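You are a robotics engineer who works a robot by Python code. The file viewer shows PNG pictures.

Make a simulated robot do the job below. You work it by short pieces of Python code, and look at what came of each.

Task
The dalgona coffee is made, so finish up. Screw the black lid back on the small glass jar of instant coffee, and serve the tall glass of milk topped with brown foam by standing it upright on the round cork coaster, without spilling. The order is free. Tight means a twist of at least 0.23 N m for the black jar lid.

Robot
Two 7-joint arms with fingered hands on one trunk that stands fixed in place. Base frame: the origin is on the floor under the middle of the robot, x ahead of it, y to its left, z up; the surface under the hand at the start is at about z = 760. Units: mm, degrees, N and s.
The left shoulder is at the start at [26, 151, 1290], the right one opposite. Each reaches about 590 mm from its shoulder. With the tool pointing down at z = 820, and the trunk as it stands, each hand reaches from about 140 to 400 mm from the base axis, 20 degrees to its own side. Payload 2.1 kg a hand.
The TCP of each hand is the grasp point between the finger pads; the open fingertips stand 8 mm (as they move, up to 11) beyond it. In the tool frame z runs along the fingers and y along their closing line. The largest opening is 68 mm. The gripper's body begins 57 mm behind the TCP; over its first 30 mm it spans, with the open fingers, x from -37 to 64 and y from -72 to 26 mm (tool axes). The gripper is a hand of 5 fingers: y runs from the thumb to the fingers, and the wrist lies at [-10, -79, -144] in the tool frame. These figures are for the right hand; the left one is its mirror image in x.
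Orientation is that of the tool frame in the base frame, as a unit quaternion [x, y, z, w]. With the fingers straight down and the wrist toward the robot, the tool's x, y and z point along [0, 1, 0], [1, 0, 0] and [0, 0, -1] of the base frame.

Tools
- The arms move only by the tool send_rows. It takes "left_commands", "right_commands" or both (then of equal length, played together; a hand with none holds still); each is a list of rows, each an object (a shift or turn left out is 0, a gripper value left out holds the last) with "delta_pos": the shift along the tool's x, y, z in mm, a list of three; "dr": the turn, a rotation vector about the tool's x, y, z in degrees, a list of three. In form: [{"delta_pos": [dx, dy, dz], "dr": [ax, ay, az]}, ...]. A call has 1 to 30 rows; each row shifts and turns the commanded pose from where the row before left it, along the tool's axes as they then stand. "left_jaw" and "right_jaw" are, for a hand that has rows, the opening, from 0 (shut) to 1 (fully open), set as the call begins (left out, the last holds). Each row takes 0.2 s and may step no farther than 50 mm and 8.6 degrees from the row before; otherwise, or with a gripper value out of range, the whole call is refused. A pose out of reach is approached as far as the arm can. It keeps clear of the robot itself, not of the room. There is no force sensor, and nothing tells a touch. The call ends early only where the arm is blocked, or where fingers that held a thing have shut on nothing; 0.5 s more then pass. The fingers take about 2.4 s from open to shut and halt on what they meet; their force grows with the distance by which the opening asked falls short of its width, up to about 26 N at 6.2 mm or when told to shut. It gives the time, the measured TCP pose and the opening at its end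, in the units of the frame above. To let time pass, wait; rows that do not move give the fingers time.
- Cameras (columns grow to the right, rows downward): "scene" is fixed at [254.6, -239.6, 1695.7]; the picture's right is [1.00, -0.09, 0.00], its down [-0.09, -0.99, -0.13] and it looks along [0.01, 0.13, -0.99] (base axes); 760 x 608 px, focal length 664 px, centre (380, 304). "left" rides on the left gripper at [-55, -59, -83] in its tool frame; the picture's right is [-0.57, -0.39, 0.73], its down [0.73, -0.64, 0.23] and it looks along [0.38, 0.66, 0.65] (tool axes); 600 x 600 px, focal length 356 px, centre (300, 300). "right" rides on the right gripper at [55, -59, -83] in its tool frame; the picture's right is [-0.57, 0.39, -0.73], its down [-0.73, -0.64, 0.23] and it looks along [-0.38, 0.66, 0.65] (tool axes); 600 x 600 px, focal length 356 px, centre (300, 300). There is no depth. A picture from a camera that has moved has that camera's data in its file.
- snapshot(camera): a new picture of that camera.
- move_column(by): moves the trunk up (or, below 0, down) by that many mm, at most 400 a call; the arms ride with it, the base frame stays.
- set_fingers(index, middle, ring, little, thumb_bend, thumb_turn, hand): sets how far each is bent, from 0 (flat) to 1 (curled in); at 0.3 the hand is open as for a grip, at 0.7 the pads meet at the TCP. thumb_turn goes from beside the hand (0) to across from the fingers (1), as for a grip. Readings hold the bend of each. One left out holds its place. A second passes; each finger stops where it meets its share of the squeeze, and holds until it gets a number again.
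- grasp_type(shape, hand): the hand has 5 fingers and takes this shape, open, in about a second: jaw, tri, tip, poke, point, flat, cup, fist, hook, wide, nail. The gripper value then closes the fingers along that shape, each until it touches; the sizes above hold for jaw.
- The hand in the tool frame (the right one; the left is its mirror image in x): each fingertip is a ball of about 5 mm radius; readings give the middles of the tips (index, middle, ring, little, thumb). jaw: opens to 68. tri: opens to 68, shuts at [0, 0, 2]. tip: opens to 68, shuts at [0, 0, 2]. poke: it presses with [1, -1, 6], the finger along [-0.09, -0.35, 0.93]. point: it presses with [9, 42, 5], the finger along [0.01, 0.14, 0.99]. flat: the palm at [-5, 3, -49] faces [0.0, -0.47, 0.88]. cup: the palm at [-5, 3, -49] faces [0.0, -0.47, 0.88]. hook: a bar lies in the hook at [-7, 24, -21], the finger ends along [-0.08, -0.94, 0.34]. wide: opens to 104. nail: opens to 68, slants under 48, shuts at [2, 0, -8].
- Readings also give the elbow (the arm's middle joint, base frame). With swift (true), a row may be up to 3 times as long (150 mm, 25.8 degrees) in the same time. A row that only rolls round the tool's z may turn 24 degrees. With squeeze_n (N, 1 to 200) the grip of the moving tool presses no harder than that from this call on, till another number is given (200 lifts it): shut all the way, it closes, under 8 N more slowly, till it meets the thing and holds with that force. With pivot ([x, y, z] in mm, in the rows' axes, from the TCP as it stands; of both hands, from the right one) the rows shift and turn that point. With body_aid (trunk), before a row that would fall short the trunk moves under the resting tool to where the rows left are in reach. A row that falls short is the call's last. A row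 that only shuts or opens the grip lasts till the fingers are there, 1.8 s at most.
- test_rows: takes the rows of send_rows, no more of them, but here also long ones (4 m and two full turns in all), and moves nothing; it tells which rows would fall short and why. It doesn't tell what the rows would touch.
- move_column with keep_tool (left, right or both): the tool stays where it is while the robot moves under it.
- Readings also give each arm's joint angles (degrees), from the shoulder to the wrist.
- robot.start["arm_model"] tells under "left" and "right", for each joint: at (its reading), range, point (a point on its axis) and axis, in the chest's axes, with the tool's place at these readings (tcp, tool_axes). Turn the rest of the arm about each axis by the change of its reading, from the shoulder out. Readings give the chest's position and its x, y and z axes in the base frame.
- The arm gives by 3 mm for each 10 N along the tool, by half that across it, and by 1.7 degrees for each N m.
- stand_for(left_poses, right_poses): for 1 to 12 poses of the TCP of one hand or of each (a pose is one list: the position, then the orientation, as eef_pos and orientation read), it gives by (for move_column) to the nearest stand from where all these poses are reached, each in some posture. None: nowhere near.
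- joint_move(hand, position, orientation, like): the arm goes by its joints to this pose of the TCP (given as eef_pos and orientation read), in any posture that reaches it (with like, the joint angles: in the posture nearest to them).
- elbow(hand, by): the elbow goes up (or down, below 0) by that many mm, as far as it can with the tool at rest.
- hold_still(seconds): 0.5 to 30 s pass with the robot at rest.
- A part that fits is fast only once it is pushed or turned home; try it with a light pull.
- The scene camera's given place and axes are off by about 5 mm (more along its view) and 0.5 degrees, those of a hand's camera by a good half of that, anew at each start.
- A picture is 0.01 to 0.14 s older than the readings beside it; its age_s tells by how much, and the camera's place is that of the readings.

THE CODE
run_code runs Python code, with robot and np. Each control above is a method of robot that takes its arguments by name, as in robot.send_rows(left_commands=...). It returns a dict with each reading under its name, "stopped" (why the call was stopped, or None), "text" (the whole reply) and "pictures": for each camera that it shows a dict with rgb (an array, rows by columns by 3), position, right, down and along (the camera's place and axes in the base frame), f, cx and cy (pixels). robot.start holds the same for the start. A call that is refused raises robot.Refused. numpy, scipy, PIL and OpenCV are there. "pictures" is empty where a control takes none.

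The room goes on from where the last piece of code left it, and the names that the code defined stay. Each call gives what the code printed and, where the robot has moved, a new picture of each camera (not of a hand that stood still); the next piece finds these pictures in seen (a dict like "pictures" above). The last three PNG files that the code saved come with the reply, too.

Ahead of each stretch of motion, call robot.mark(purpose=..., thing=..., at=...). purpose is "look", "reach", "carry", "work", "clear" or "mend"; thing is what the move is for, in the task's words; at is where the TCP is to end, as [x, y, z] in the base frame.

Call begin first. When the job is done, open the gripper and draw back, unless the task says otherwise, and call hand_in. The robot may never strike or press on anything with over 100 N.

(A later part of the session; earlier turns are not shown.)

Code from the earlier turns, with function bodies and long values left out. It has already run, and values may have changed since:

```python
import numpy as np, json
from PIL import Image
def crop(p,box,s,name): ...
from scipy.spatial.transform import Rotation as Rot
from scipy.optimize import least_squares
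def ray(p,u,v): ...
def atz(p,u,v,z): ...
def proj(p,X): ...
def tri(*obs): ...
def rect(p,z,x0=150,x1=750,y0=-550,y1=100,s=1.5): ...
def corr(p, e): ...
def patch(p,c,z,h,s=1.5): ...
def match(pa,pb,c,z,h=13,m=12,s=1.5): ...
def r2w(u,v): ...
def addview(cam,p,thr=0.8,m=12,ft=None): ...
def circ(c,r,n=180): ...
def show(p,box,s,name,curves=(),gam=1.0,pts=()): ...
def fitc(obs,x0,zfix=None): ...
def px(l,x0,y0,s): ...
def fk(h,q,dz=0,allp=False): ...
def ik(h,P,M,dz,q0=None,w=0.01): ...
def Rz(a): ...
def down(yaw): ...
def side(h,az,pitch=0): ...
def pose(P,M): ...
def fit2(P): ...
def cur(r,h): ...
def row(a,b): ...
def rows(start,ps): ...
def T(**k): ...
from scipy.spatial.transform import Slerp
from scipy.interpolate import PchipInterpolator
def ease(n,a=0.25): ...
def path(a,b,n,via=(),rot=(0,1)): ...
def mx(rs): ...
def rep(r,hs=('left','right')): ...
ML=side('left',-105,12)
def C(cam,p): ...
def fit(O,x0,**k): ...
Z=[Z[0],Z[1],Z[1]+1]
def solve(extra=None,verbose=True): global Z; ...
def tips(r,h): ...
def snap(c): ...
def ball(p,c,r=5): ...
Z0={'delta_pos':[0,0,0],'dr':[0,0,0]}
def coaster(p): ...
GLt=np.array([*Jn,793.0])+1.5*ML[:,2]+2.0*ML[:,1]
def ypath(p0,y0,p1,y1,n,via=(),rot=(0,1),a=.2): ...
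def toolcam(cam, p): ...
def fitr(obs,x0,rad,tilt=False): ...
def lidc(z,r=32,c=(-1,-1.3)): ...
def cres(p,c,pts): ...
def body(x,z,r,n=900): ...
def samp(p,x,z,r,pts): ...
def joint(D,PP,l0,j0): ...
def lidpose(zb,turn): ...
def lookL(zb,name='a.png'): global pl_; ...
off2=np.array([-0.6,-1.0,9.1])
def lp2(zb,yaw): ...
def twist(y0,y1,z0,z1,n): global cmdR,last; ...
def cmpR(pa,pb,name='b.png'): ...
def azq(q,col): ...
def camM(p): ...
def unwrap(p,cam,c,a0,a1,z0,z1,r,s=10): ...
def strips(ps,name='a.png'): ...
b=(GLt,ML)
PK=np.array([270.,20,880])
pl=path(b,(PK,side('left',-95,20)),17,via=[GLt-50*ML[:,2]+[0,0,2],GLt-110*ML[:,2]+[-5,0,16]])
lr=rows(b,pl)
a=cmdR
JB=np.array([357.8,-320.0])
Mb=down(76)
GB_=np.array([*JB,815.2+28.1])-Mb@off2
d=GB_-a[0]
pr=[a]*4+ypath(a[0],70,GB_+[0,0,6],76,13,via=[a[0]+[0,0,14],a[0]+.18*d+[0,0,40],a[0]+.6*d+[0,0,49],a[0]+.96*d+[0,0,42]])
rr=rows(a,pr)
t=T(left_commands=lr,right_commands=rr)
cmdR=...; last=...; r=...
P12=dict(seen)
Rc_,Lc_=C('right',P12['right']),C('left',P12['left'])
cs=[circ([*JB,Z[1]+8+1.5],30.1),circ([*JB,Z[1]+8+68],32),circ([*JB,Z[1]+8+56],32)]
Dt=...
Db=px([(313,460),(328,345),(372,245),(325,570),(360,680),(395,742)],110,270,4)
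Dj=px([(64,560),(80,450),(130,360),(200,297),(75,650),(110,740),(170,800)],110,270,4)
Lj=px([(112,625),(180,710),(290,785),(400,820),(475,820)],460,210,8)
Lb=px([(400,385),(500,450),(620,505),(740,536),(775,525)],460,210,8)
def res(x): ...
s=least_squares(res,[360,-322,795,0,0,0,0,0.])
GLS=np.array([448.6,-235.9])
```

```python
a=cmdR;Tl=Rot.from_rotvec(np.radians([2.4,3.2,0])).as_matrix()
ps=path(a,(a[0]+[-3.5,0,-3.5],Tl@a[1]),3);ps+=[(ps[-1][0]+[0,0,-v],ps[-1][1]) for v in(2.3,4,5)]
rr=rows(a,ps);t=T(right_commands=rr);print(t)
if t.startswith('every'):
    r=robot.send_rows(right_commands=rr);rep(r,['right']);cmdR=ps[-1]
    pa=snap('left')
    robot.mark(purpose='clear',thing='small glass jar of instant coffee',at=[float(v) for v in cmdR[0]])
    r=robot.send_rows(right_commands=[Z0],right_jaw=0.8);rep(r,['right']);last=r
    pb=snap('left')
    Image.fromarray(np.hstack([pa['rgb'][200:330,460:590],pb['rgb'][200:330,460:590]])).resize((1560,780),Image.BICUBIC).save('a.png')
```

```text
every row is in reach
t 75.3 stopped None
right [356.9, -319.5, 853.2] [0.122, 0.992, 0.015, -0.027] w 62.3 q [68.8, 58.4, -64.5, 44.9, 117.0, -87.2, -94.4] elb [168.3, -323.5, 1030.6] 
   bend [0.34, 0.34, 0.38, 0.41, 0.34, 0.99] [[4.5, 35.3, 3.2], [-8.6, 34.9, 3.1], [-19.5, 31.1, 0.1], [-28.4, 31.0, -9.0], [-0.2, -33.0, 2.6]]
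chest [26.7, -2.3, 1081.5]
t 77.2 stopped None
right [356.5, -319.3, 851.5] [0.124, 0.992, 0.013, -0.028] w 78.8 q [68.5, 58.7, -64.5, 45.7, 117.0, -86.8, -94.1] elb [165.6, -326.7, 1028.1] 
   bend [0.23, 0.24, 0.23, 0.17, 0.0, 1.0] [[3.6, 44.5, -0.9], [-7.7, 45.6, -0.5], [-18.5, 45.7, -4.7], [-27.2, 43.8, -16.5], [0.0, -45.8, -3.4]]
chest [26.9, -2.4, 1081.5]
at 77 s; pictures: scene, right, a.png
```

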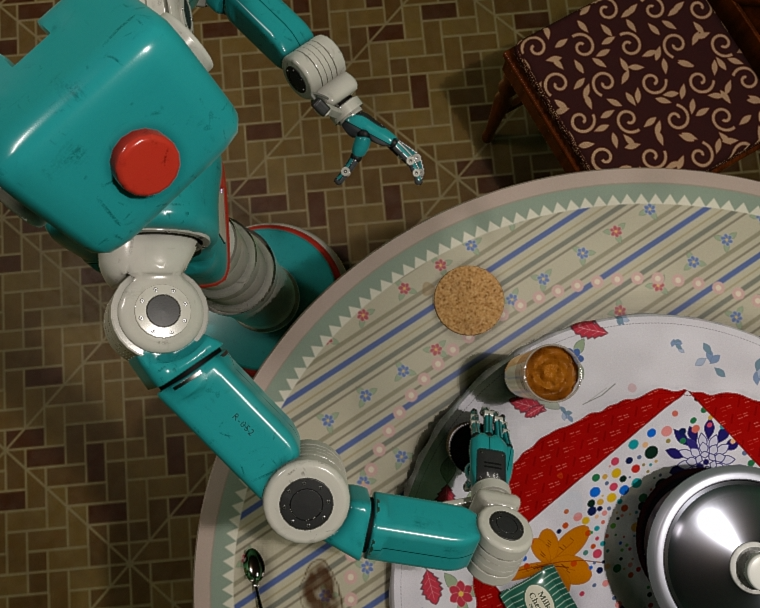

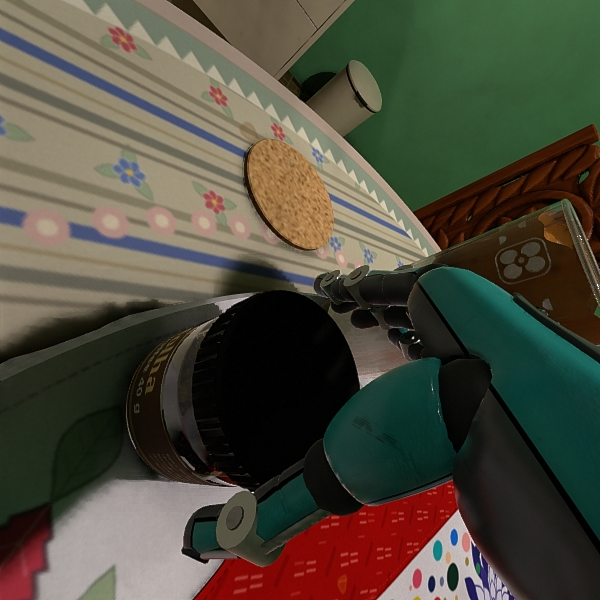

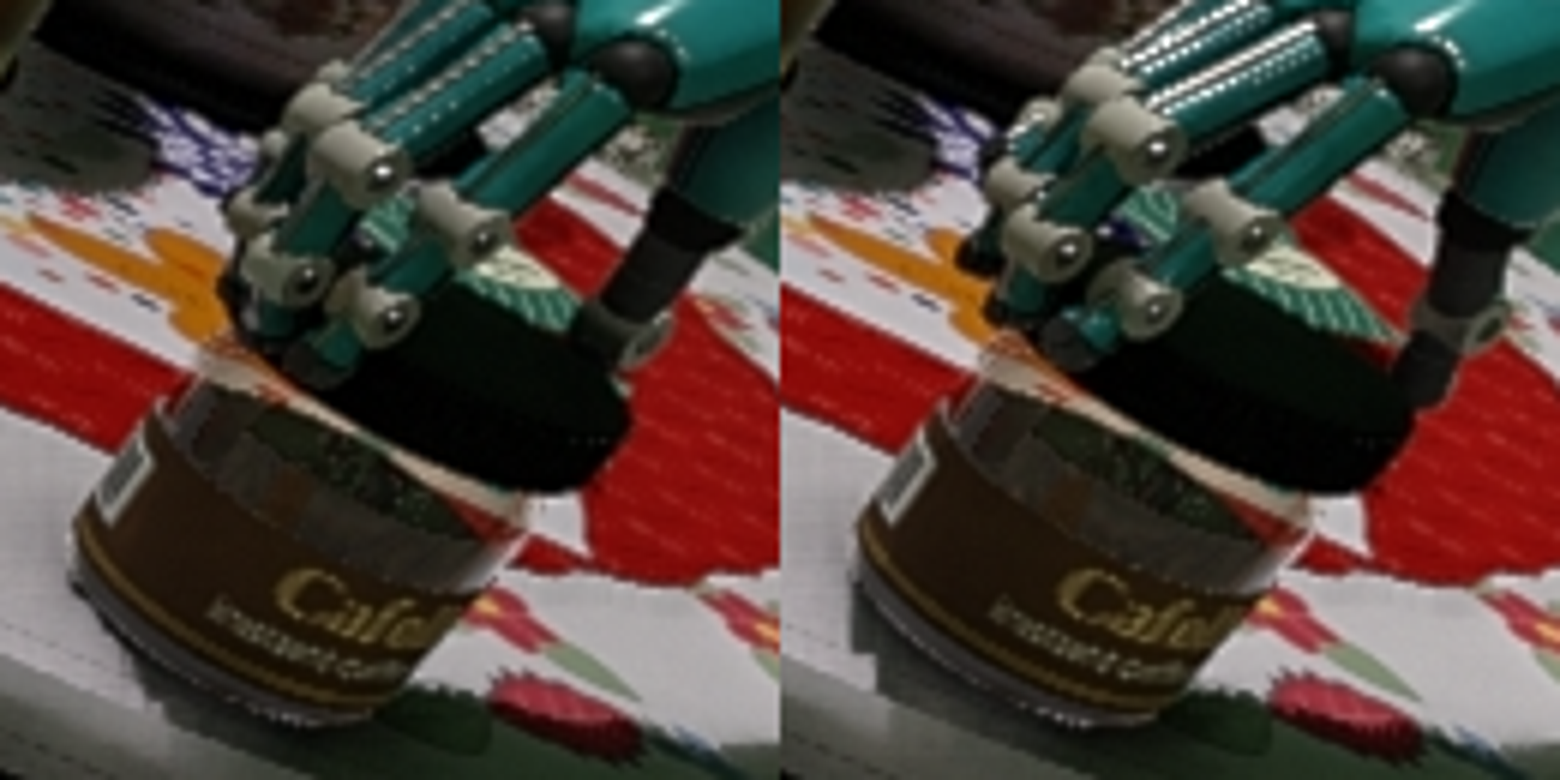

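```python
P13=dict(seen);P13['left']=pb
def seg(a,b,r,n=6): return [(np.array(a)+(np.array(b)-np.array(a))*t,r) for t in np.linspace(0,1,n)]
HM=[]
for x,tip,kn in((4,(56,-9),(42,-32)),(-7,(57,-9),(55,-38)),(-18,(57,-12),(53,-40)),(-31,(52,-24),(42,-45))):
    HM+=seg((x,*tip),(x,*kn),7)+seg((x,*kn),(x,19,-50),7)+[(np.array([x,45,-1 if x>-25 else -16]),6)]
HM+=seg((0,-56,-10),(0,-29,-36),7)+seg((0,-25,-42),(0,-14,-58),12)+[(np.array([0,-46,-3]),6)]
for x in(4,-11,-26):HM+=seg((x,15,-52),(x,-35,-85),13)
HM+=seg((-10,-48,-100),(-10,-55,-110),26)+[(np.array([-10,-79,-144]),48),(np.array([58,-64,-88]),16)]+seg((50,-62,-92),(0,-50,-102),9)
HP=np.array([h[0] for h in HM],float);HR=np.array([h[1] for h in HM])
def clear(ps,obs):
    out={}
    for n,(c,r,zt) in obs.items():
        o=[]
        for P,M in ps:
            W=P+HP@M.T;dr=np.linalg.norm(W[:,:2]-c,axis=1)-r;dz=W[:,2]-zt
            o.append((np.where((dr>0)&(dz>0),np.hypot(dr,dz),np.maximum(dr,dz))-HR).min())
        out[n]=np.round(o).astype(int).tolist();print(n,out[n])
Sx=C('scene',P13['scene']);Lx2=C('left',P13['left'])
GLS=np.array([449.3,-235.6])
cs=[circ([*GLS,929.4],34.3),circ([*GLS,787],29)]
show(Sx,(495,330,595,415),10,'a.png',cs,.7)
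OB={'glass':(GLS,34.5,930),'jar':(np.array([360,-319.]),32,855),'turn':(np.array([600,-524.]),365,789),'pot':(np.array([715,-560.]),150,960)}
MG=side('right',22,6);GG=np.array([*GLS,884])-0.5*MG[:,2]+1.0*MG[:,1]
PRE=GG-62*MG[:,2]-10*MG[:,1]+[0,0,18]
a=cmdR
def ori(s):
    # blend yaw of the closing line and pitch of the fingers
    yaw=76+(-68-76)*s; k=np.clip((s-.15)/.85,0,1)
    M=down(yaw)@Rot.from_euler('y',84*k,degrees=True).as_matrix()
    return M
print(np.degrees(Rot.from_matrix(ori(1).T@MG).magnitude()),np.degrees(Rot.from_matrix(a[1].T@MG).magnitude()),PRE)
ps=path(a,(PRE,MG),27,via=[a[0]+[-2,0,16],a[0]+[-4,6,42],np.array([362,-280,915])],rot=(0.06,1))
rr=rows(a,ps);print(mx(rr),T(right_commands=rr));clear(ps,OB)
p2=path((PRE,MG),(GG,MG),7);clear(p2,OB)
q=np.array(last['right_joint angles'])
for P,M in ps[::3]+p2[-1:]:
    q,e=ik('right',P,M,0,q);print(q.round(),round(e,1),fk('right',q,0,True)[2][[3,5]].round().tolist())
```

```text
1.0891183767553456e-14 151.66175182183403 [ 388.3  -250.54  908.53]
(np.float64(6.678090748638028), np.float64(7.492675967747579)) every row is in reach
glass [25, 25, 25, 26, 27, 29, 30, 32, 34, 36, 38, 39, 40, 41, 40, 39, 38, 38, 38, 37, 37, 36, 35, 34, 33, 32, 32]
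jar [6, 6, 6, 7, 11, 14, 15, 16, 18, 19, 21, 23, 26, 30, 34, 39, 45, 49, 44, 40, 36, 32, 28, 25, 22, 20, 18]
turn [57, 59, 62, 65, 66, 68, 71, 74, 77, 80, 82, 84, 87, 90, 93, 97, 100, 102, 101, 102, 99, 97, 94, 91, 88, 86, 84]
pot [199, 199, 200, 201, 204, 209, 216, 225, 235, 232, 230, 230, 229, 228, 229, 230, 232, 234, 236, 237, 239, 241, 243, 244, 245, 246, 246]
glass [29, 21, 14, 9, 6, 5, 2]
jar [17, 13, 10, 9, 13, 19, 21]
turn [83, 78, 74, 70, 66, 61, 60]
pot [244, 237, 231, 225, 219, 213, 211]
[ 68.  58. -65.  44. 118. -87. -95.] 0.0 [[169.0, -325.0, 1028.0], [352.0, -404.0, 992.0]]
[ 68.  60. -64.  46. 119. -88. -93.] 0.0 [[165.0, -328.0, 1030.0], [349.0, -408.0, 998.0]]
[ 61.  64. -57.  47. 132. -84. -84.] 0.0 [[147.0, -338.0, 1026.0], [323.0, -432.0, 990.0]]
[ 49.  73. -54.  58. 153. -71. -76.] 0.0 [[112.0, -354.0, 1029.0], [288.0, -440.0, 976.0]]
[  9.  75. -16.  74. 162. -54. -66.] 0.0 [[72.0, -360.0, 1017.0], [256.0, -424.0, 958.0]]
[-16.  65.  10.  91. 162. -32. -55.] 0.0 [[36.0, -352.0, 989.0], [230.0, -385.0, 940.0]]
[-19.  53.  13. 106. 162.  -9. -48.] 0.0 [[14.0, -330.0, 956.0], [214.0, -335.0, 924.0]]
[-14.  40.   9. 115. 162.  14. -47.] 0.0 [[11.0, -294.0, 916.0], [214.0, -278.0, 915.0]]
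[ -9.  29.   6. 118. 158.  27. -46.] 0.0 [[21.0, -258.0, 889.0], [222.0, -241.0, 914.0]]
[ 10.  19.  -1.  98. 148.  24. -44.] 0.0 [[83.0, -221.0, 875.0], [286.0, -217.0, 889.0]]
at 77 s; pictures: scene, a.png
```

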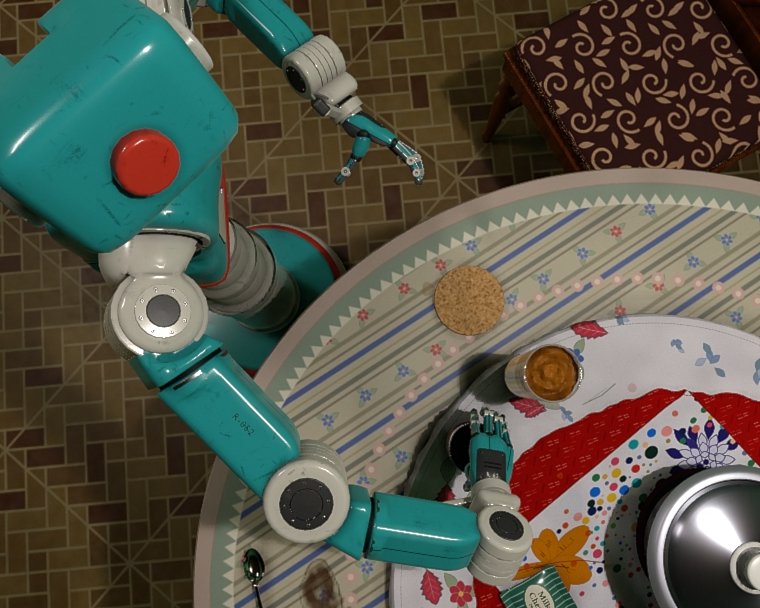

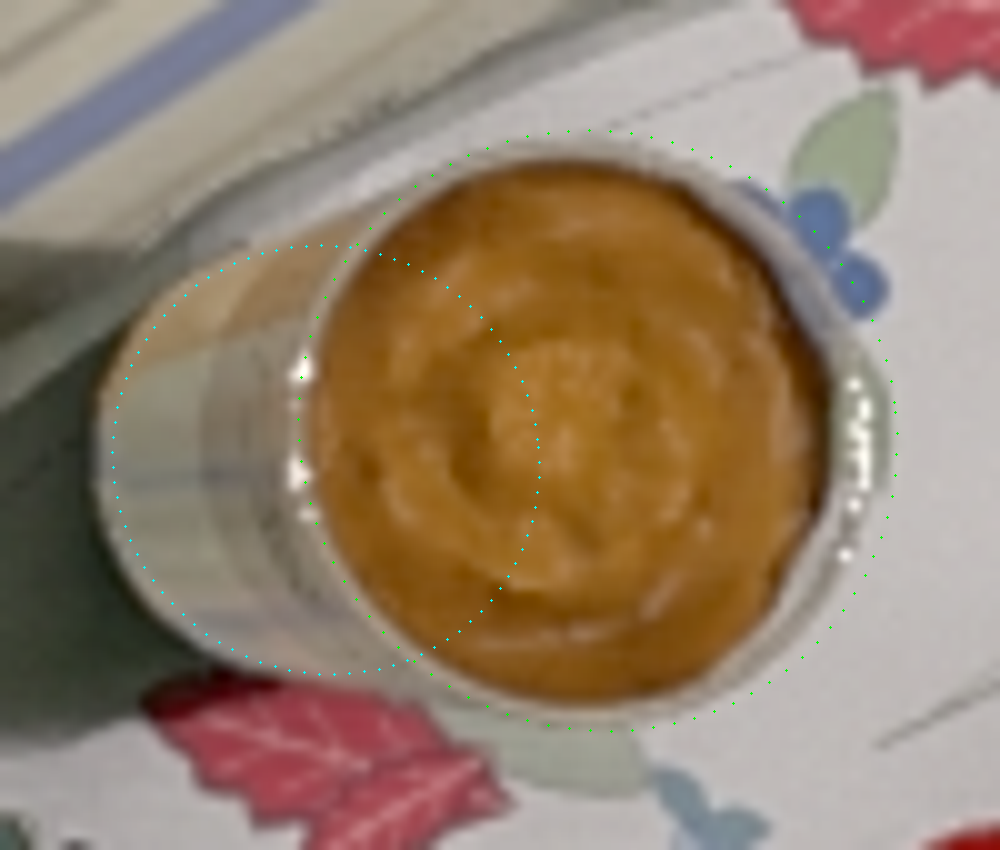

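```python
GLS=np.array([447.5,-235.8]);GG=np.array([*GLS,885])-1.0*MG[:,2]+1.0*MG[:,1]
PRE=GG-60*MG[:,2]-8*MG[:,1]+[0,0,18]
robot.mark(purpose='reach',thing='tall glass of milk topped with brown foam',at=[float(v) for v in GG])
a=(cmdR[0]+[1.8,-.3,1.5],cmdR[1])
W=np.array([a[0],a[0]+[-1,0,9],a[0]+[-3,1,26],a[0]+[-3,10,48],[364,-278,916],PRE]);tt=[0,1,3,8,17,26];f=PchipInterpolator(tt,W)
sl=Slerp([0,1],Rot.from_matrix([a[1],MG]));sr=np.r_[0,ease(25,.2)].clip(0,1)
ps=[(f(i+1),sl(sr[i]).as_matrix()) for i in range(26)]
rr=rows(a,ps);t=T(right_commands=rr);print(mx(rr),t);clear(ps,OB)
if t.startswith('every'):
    r=robot.send_rows(right_commands=rr,right_jaw=1.0);rep(r);last=r;cmdR=ps[-1];print(PRE,Rot.from_matrix(MG).as_quat().round(3).tolist())
```

```text
(np.float64(9.264372656066767), np.float64(7.221988181992114)) every row is in reach
glass [24, 25, 26, 26, 27, 26, 26, 28, 29, 30, 31, 33, 35, 35, 35, 36, 36, 37, 38, 39, 40, 41, 40, 39, 36, 33]
jar [8, 14, 21, 24, 25, 26, 26, 26, 27, 27, 28, 30, 32, 36, 39, 44, 48, 47, 43, 39, 36, 32, 29, 25, 22, 19]
turn [66, 76, 82, 86, 88, 89, 90, 90, 91, 91, 92, 93, 94, 95, 97, 100, 102, 102, 103, 102, 100, 97, 95, 91, 88, 85]
pot [199, 202, 205, 208, 212, 218, 225, 234, 234, 232, 231, 230, 229, 229, 229, 231, 233, 235, 236, 238, 240, 242, 244, 245, 246, 245]
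t 83.4 stopped None
left [270.6, 21.3, 879.0] [0.603, 0.555, -0.422, 0.388] w 93.3 q [4.7, 51.4, -35.0, 129.9, 54.1, -19.2, 62.0] elb [58.8, 312.9, 931.4] 
   bend [0.19, 0.2, 0.17, 0.08, 0.0, 1.0] [[-3.6, 49.6, -5.5], [6.6, 49.1, -3.8], [19.1, 51.6, -7.4], [30.1, 48.0, -20.9], [-0.2, -50.5, -6.5]]
right [388.7, -252.5, 908.8] [0.729, 0.145, 0.657, -0.128] w 95.5 q [-7.8, 38.7, -2.6, 119.0, 146.1, 36.9, -23.9] elb [25.9, -287.4, 905.4] 
   bend [0.09, 0.14, 0.11, 0.0, 0.0, 1.0] [[4.1, 55.7, -8.3], [-8.0, 55.2, -8.6], [-18.0, 57.1, -12.3], [-30.9, 50.8, -25.1], [1.0, -56.3, -10.0]]
chest [24.7, -0.2, 1081.9]
[ 388.63 -252.04  909.38] [0.729, 0.142, 0.657, -0.128]
at 83 s; pictures: scene, right
```

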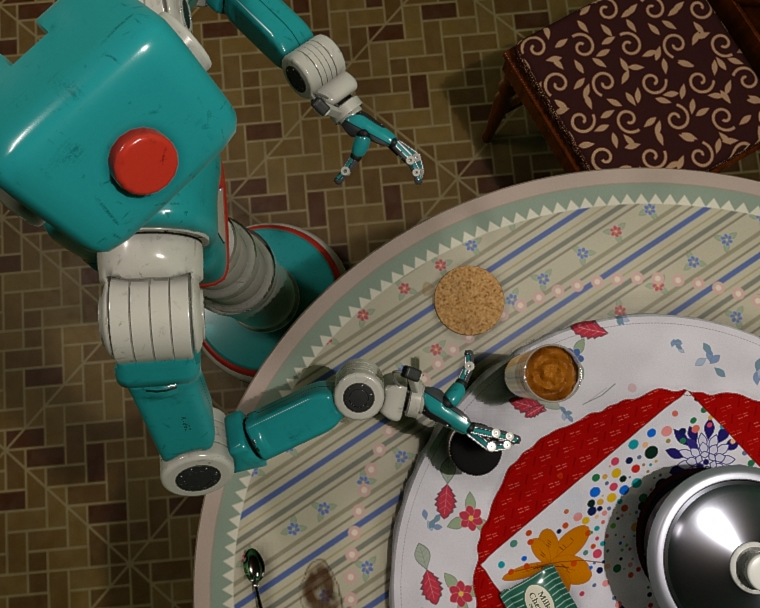

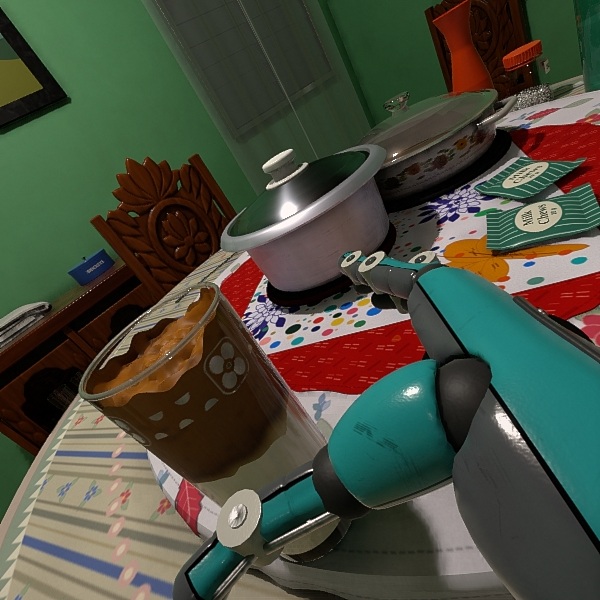

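```python
P14=dict(seen);Rc_=C('right',P14['right']);Sx=C('scene',P14['scene'])
cs=[circ([*GLS,929.4],34.3),circ([*GLS,787],29)]
show(Rc_,(60,260,380,580),3,'a.png',cs,.6)
show(Sx,(430,325,600,485),6,'b.png',cs+[ball(Sx,t) for t in tips(last,'right')]+[circ([360,-319,855],32)],.6)
cc=coaster(P14['scene'])[0];print(cc)
M2=side('right',46,6)
ps=[(GG,MG),(GG+[0,0,20],MG),((GG+[*cc[:2],885])/2+[0,0,20],side('right',34,6)),(np.array([*cc[:2],885]),M2),(np.array([*cc[:2],862]),M2),(np.array([*cc[:2],872])-70*M2[:,2],M2),(np.array([*cc[:2],900])-110*M2[:,2],M2)]
print(T(right_commands=rows(cmdR,ps)))
```

```text
[ 383.93 -122.8   763.69]
every row is in reach
at 86 s; pictures: scene, a.png, b.png
```

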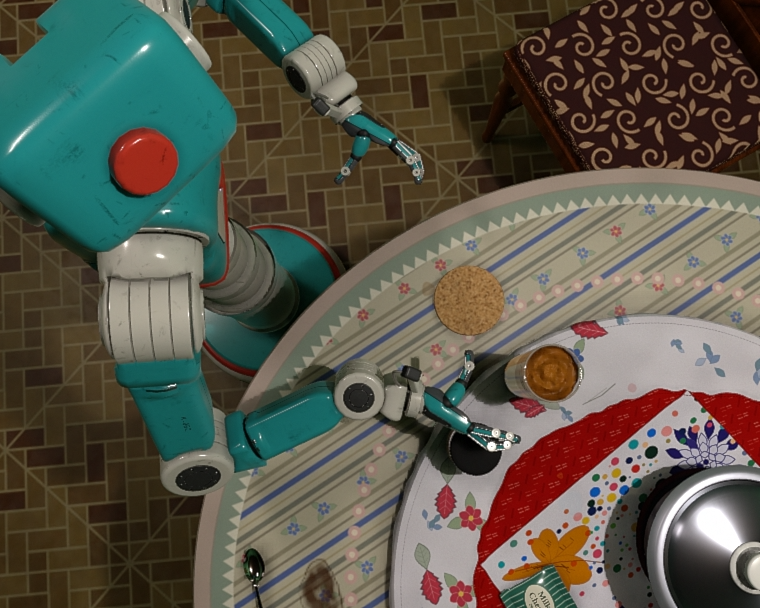

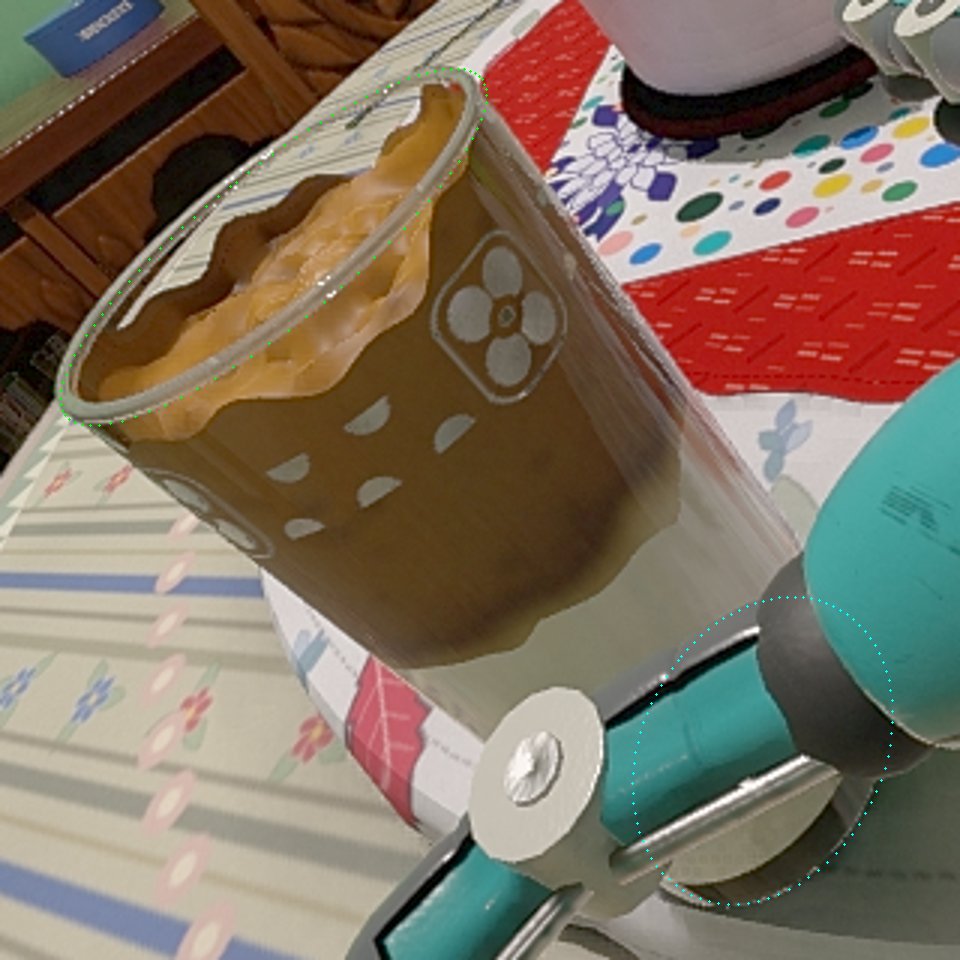

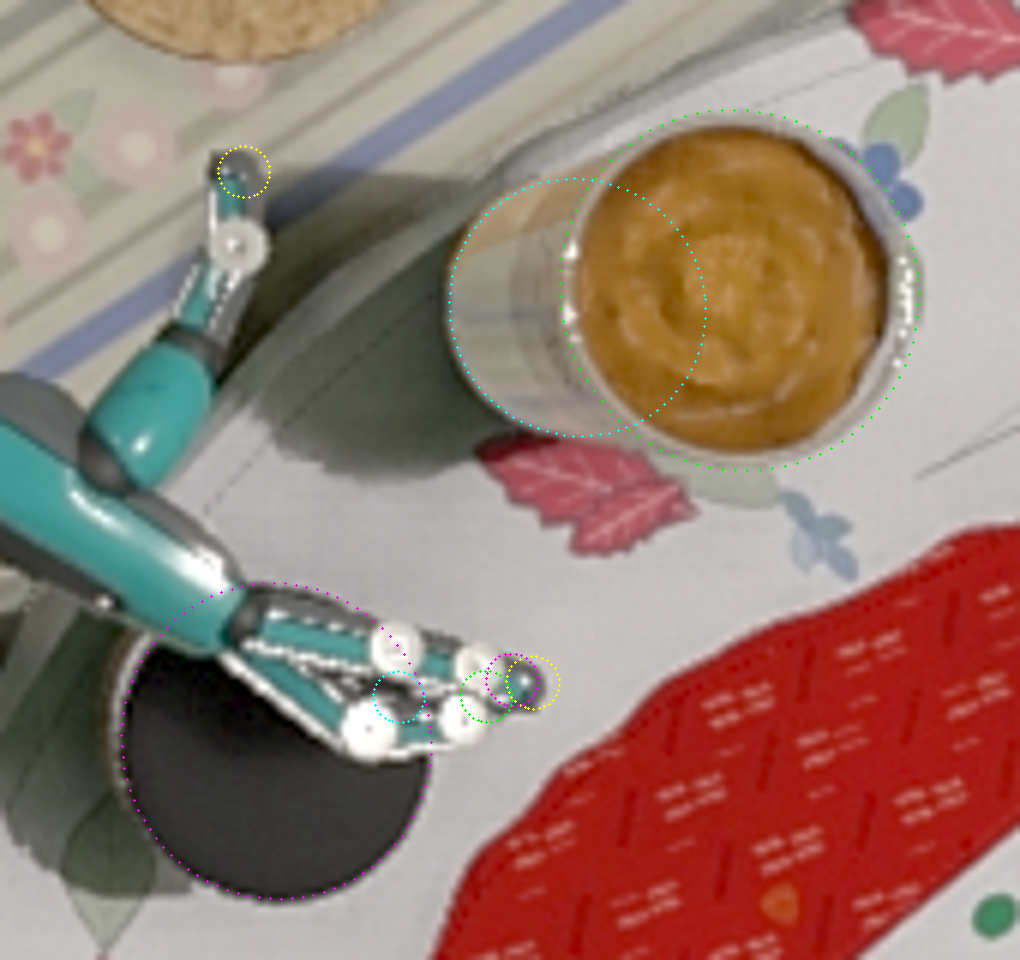

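```python
GG=np.array([*GLS,885])-0.3*MG[:,2]+0.6*MG[:,1]
ps=path(cmdR,(GG,MG),8,via=[GG-25*MG[:,2]-1*MG[:,1]+[0,0,9]])
r=robot.send_rows(right_commands=rows(cmdR,ps),right_jaw=0.87);rep(r,['right']);last=r;cmdR=ps[-1];print(GG)
s_=snap('scene');Sx=C('scene',s_);show(Sx,(470,315,600,435),8,'b.png',cs+[circ([*GLS,885],32.5)]+[ball(Sx,t) for t in tips(last,'right')],.6)
```

```text
t 89.4 stopped None
right [447.5, -234.9, 884.4] [0.729, 0.145, 0.657, -0.128] w 90.5 q [10.2, 29.9, -11.8, 98.9, 140.0, 31.6, -23.9] elb [82.3, -253.9, 889.1] 
   bend [0.2, 0.2, 0.18, 0.09, 0.0, 1.0] [[3.7, 49.2, -4.9], [-6.6, 50.1, -4.5], [-17.9, 49.6, -6.8], [-29.0, 47.0, -20.1], [0.9, -50.6, -4.9]]
chest [26.1, -0.6, 1080.7]
[ 447.45 -236.47  885.03]
at 89 s; pictures: scene, right, b.png
```

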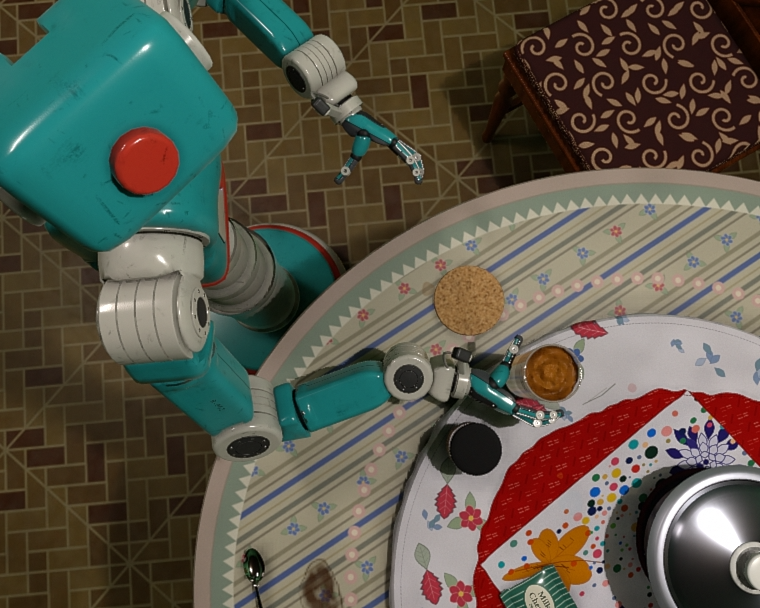

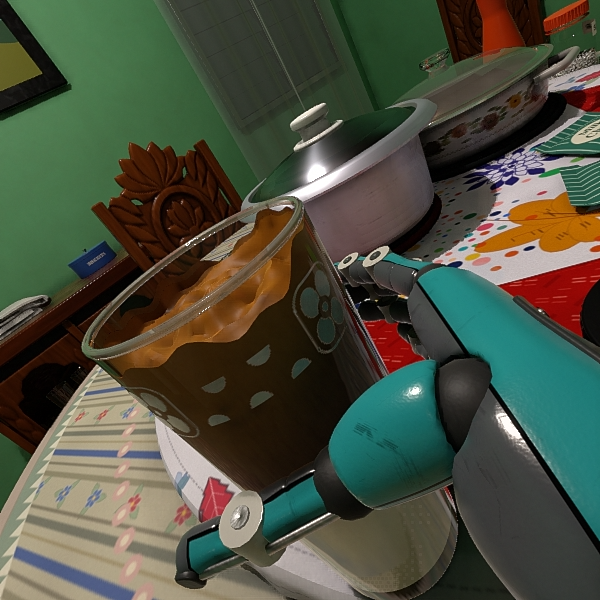

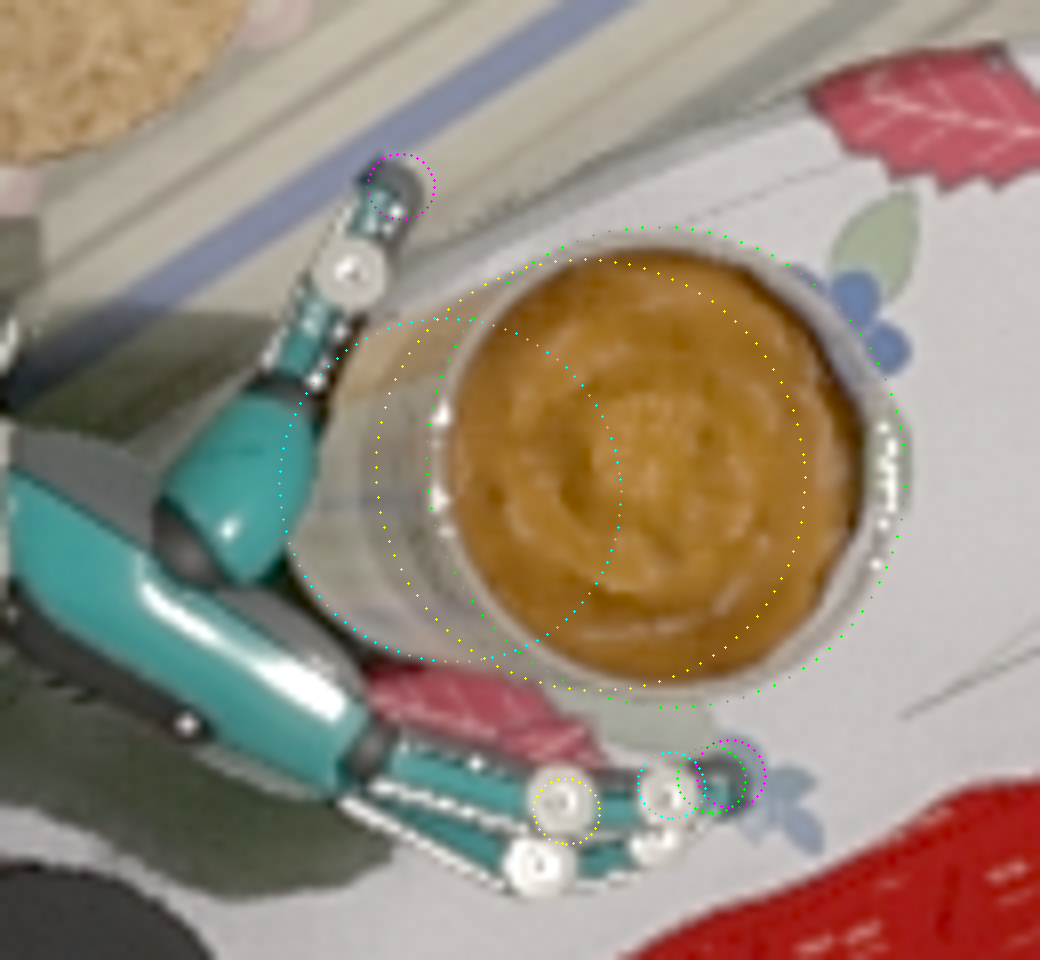

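```python
P15=dict(seen)
ps=[(GG+1.3*MG[:,2],MG)]*2;rr=rows(cmdR,ps);rr[1]=Z0
r=robot.send_rows(right_commands=rr+[Z0],right_jaw=0.50,squeeze_n=25);rep(r,['right']);last=r;cmdR=ps[-1]
s_=snap('scene');Sx=C('scene',s_);show(Sx,(470,315,600,435),8,'b.png',cs+[circ([*GLS,885],32.5)]+[ball(Sx,t) for t in tips(last,'right')],.6)
pl_=snap('left');show(C('left',pl_),(340,100,600,320),4,'a.png',cs,.6)
```

```text
t 91.2 stopped None
right [448.0, -234.6, 884.5] [0.73, 0.147, 0.656, -0.126] w 59.0 q [10.5, 29.9, -11.9, 98.8, 140.0, 31.7, -24.0] elb [82.7, -256.3, 888.6] 
   bend [0.37, 0.38, 0.38, 0.43, 0.35, 0.98] [[2.6, 31.3, 2.9], [-8.0, 32.1, 2.9], [-18.8, 32.2, -0.2], [-27.2, 29.0, -8.2], [0.2, -35.8, 1.9]]
chest [26.3, -1.1, 1080.7]
at 91 s; pictures: scene, right, b.png, a.png
```

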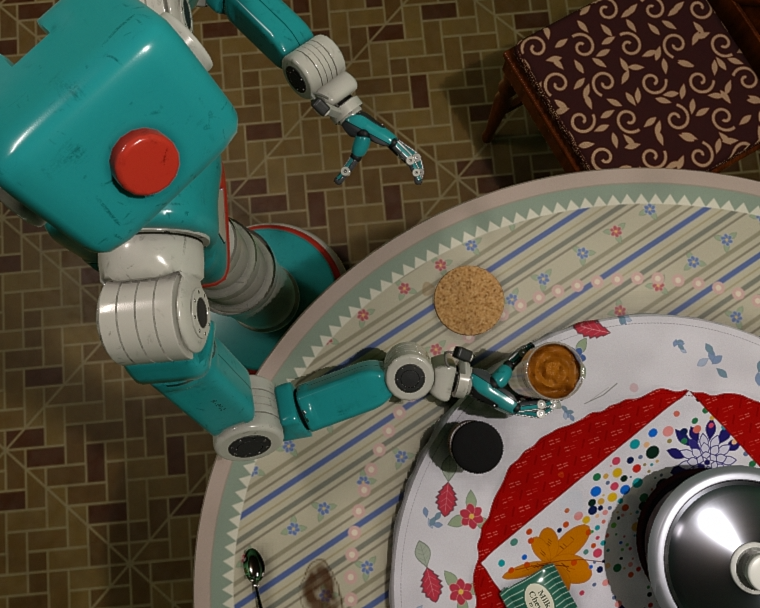

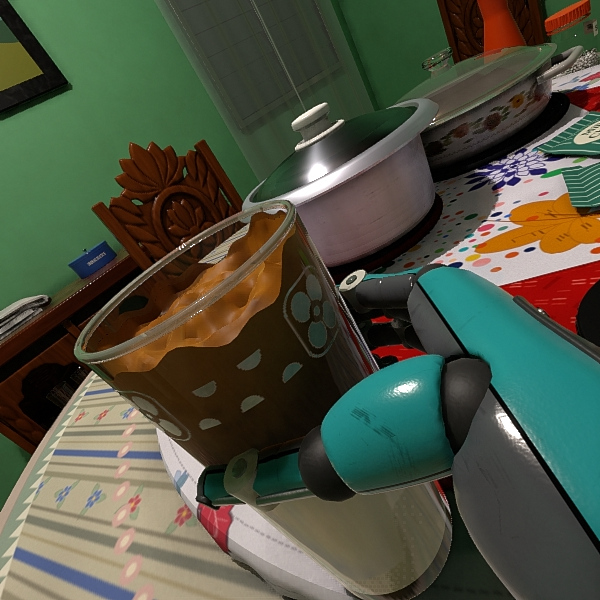

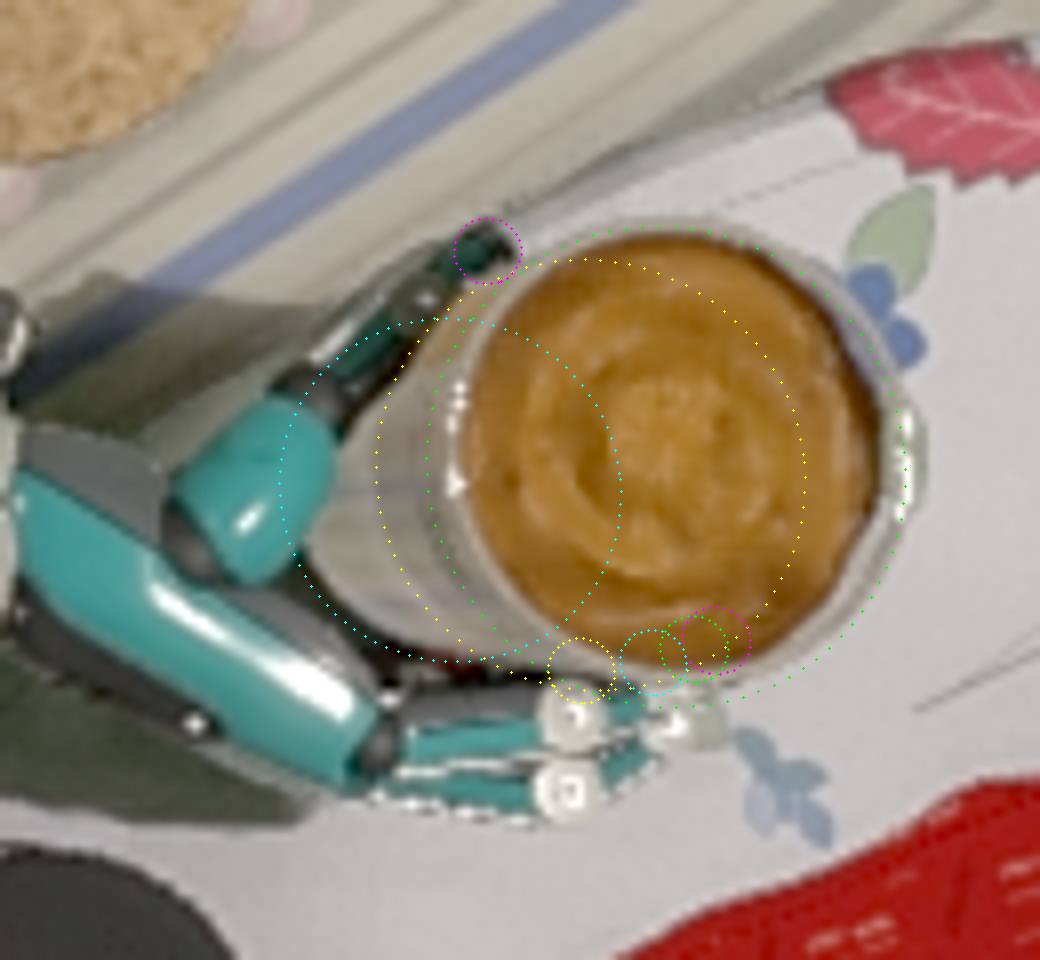

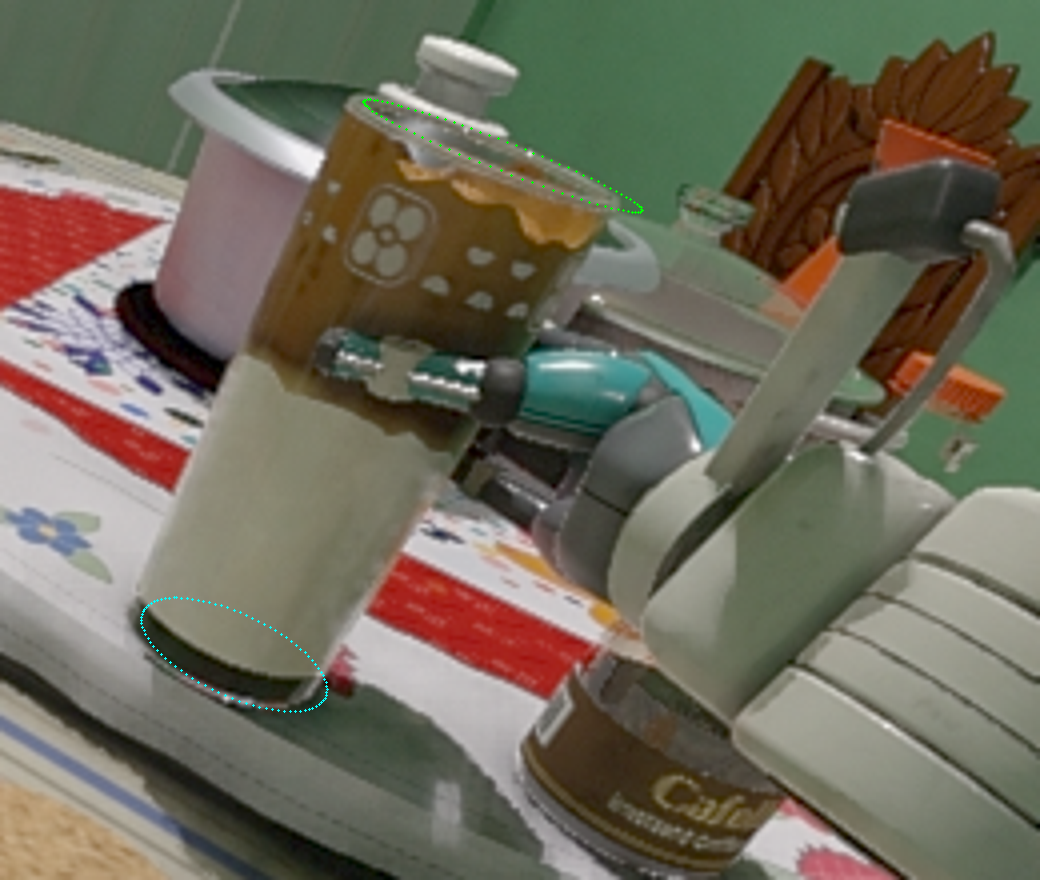

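```python
P16=dict(seen);P16['left']=pl_
robot.mark(purpose='carry',thing='tall glass of milk topped with brown foam',at=[384,-125,862])
ps=path(cmdR,(cmdR[0]+[0,0,14],MG),5)
r=robot.send_rows(right_commands=rows(cmdR,ps));rep(r,['right']);last=r;cmdR=ps[-1]
G3=np.array([450.0,-233.8]);cs=[circ([*G3,929.4+12.5],34.3),circ([*G3,787+12.5],29)]
pl_=snap('left');show(C('left',pl_),(340,80,600,300),4,'a.png',cs,.6)
```

```text
t 92.8 stopped None
right [448.0, -235.1, 898.7] [0.73, 0.145, 0.656, -0.127] w 58.9 q [11.0, 32.6, -12.9, 102.5, 144.5, 35.2, -26.2] elb [81.6, -265.9, 893.0] 
   bend [0.37, 0.38, 0.38, 0.43, 0.34, 0.98] [[2.6, 31.3, 2.9], [-8.0, 32.1, 2.9], [-18.8, 32.2, -0.2], [-27.2, 29.0, -8.2], [-0.9, -35.4, 2.2]]
chest [25.9, -0.7, 1080.0]
at 93 s; pictures: scene, right, a.png
```

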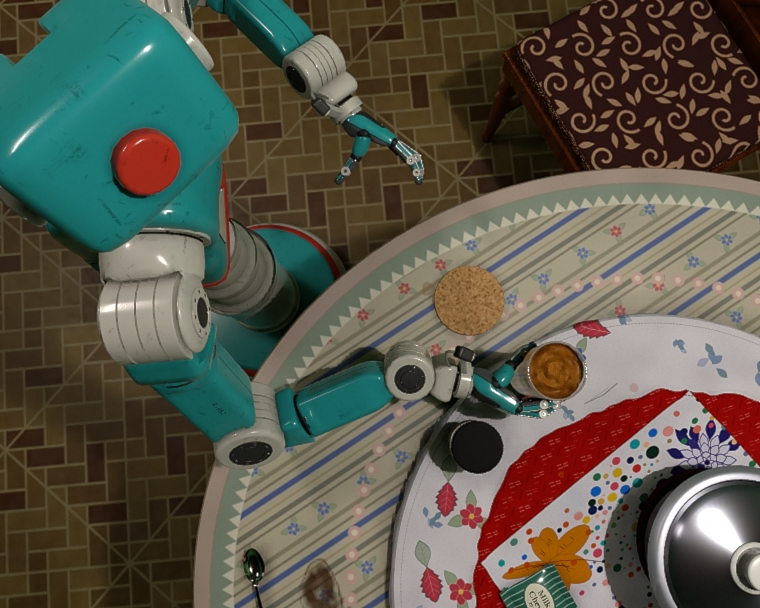

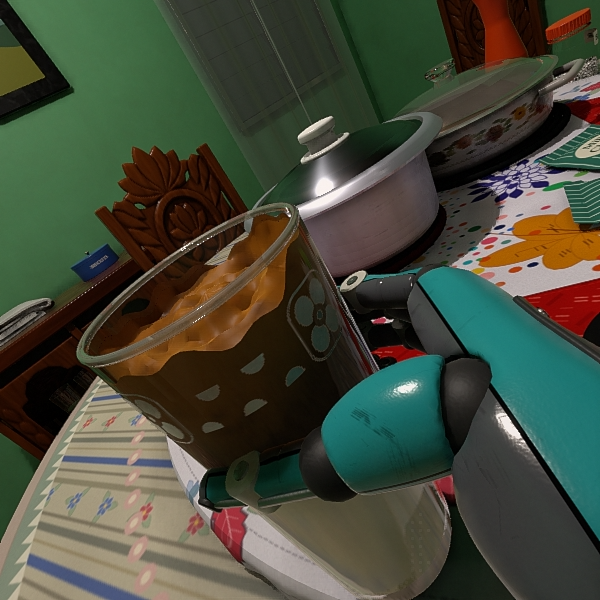

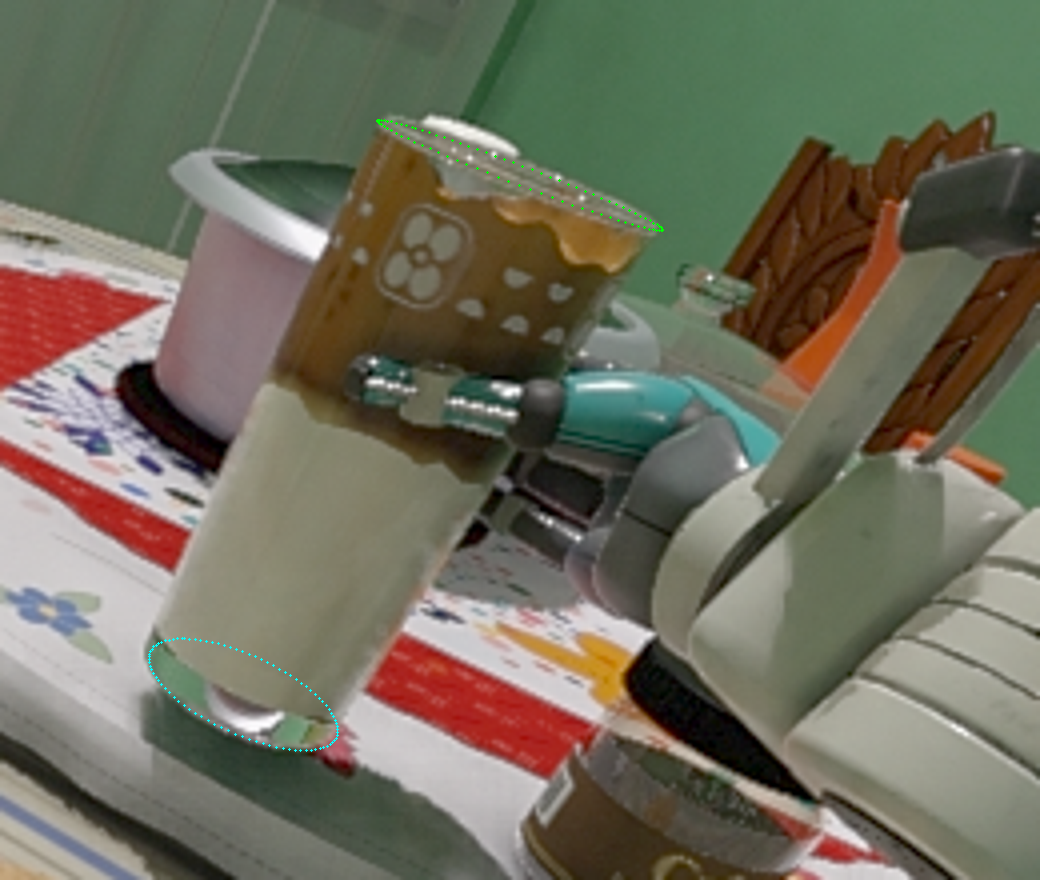

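```python
cc=coaster(seen['scene'])[0];print(cc)
a=cmdR;offg=MG.T@(np.array([*G3,799.5])-a[0]);print(offg)
def gp(c,zb,M): return np.array([c[0],c[1],zb])-M@offg,M
b=gp(cc,771.5,M2);d=b[0]-a[0];d[2]=0
n=18;u=np.arange(1,n+1)/n;sm=u-np.sin(2*np.pi*u)/(2*np.pi)
uz=np.clip((u-.5)/.5,0,1);sz=uz*uz*(3-2*uz)
ps=[(a[0]+d*s+[0,0,(b[0][2]-a[0][2])*z],side('right',22+24*s,6)) for s,z in zip(sm,sz)]
rr=rows(a,ps);t=T(right_commands=rr);print(mx(rr),t);clear(ps,{k:OB[k] for k in('jar','turn')})
if t.startswith('every'):
    r=robot.send_rows(right_commands=rr);rep(r,['right']);last=r;cmdR=ps[-1];print(cmdR[0])
cs=[circ([*cc[:2],771.5+142.4],34.3),circ([*cc[:2],771.5],29),circ(cc,50)]
pl_=snap('left');show(C('left',pl_),(270,110,570,390),3,'a.png',cs,.6)
s_=snap('scene');show(C('scene',s_),(420,245,540,355),8,'b.png',cs,.6)
```

```text
[ 383.69 -123.19  763.69]
[-98.63  -1.52  12.45]
(np.float64(14.126706014094786), np.float64(2.6397540480680326)) every row is in reach
jar [28, 28, 29, 30, 32, 34, 38, 43, 50, 58, 66, 74, 80, 86, 89, 91, 92, 92]
turn [75, 75, 75, 75, 75, 75, 75, 75, 75, 74, 71, 68, 65, 62, 60, 57, 56, 55]
t 96.7 stopped None
right [382.9, -124.6, 869.0] [0.685, 0.293, 0.615, -0.26] w 60.1 q [-2.0, 32.4, -20.2, 113.7, 138.2, 21.5, -25.0] elb [43.1, -260.2, 890.1] 
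   bend [0.37, 0.38, 0.38, 0.43, 0.34, 0.99] [[3.3, 32.6, 3.4], [-8.0, 32.1, 2.9], [-19.2, 32.4, 0.1], [-27.2, 29.0, -8.2], [-0.9, -35.4, 2.2]]
chest [25.5, -0.3, 1080.0]
[ 383.34 -125.74  870.9 ]
at 97 s; pictures: scene, right, a.png, b.png
```

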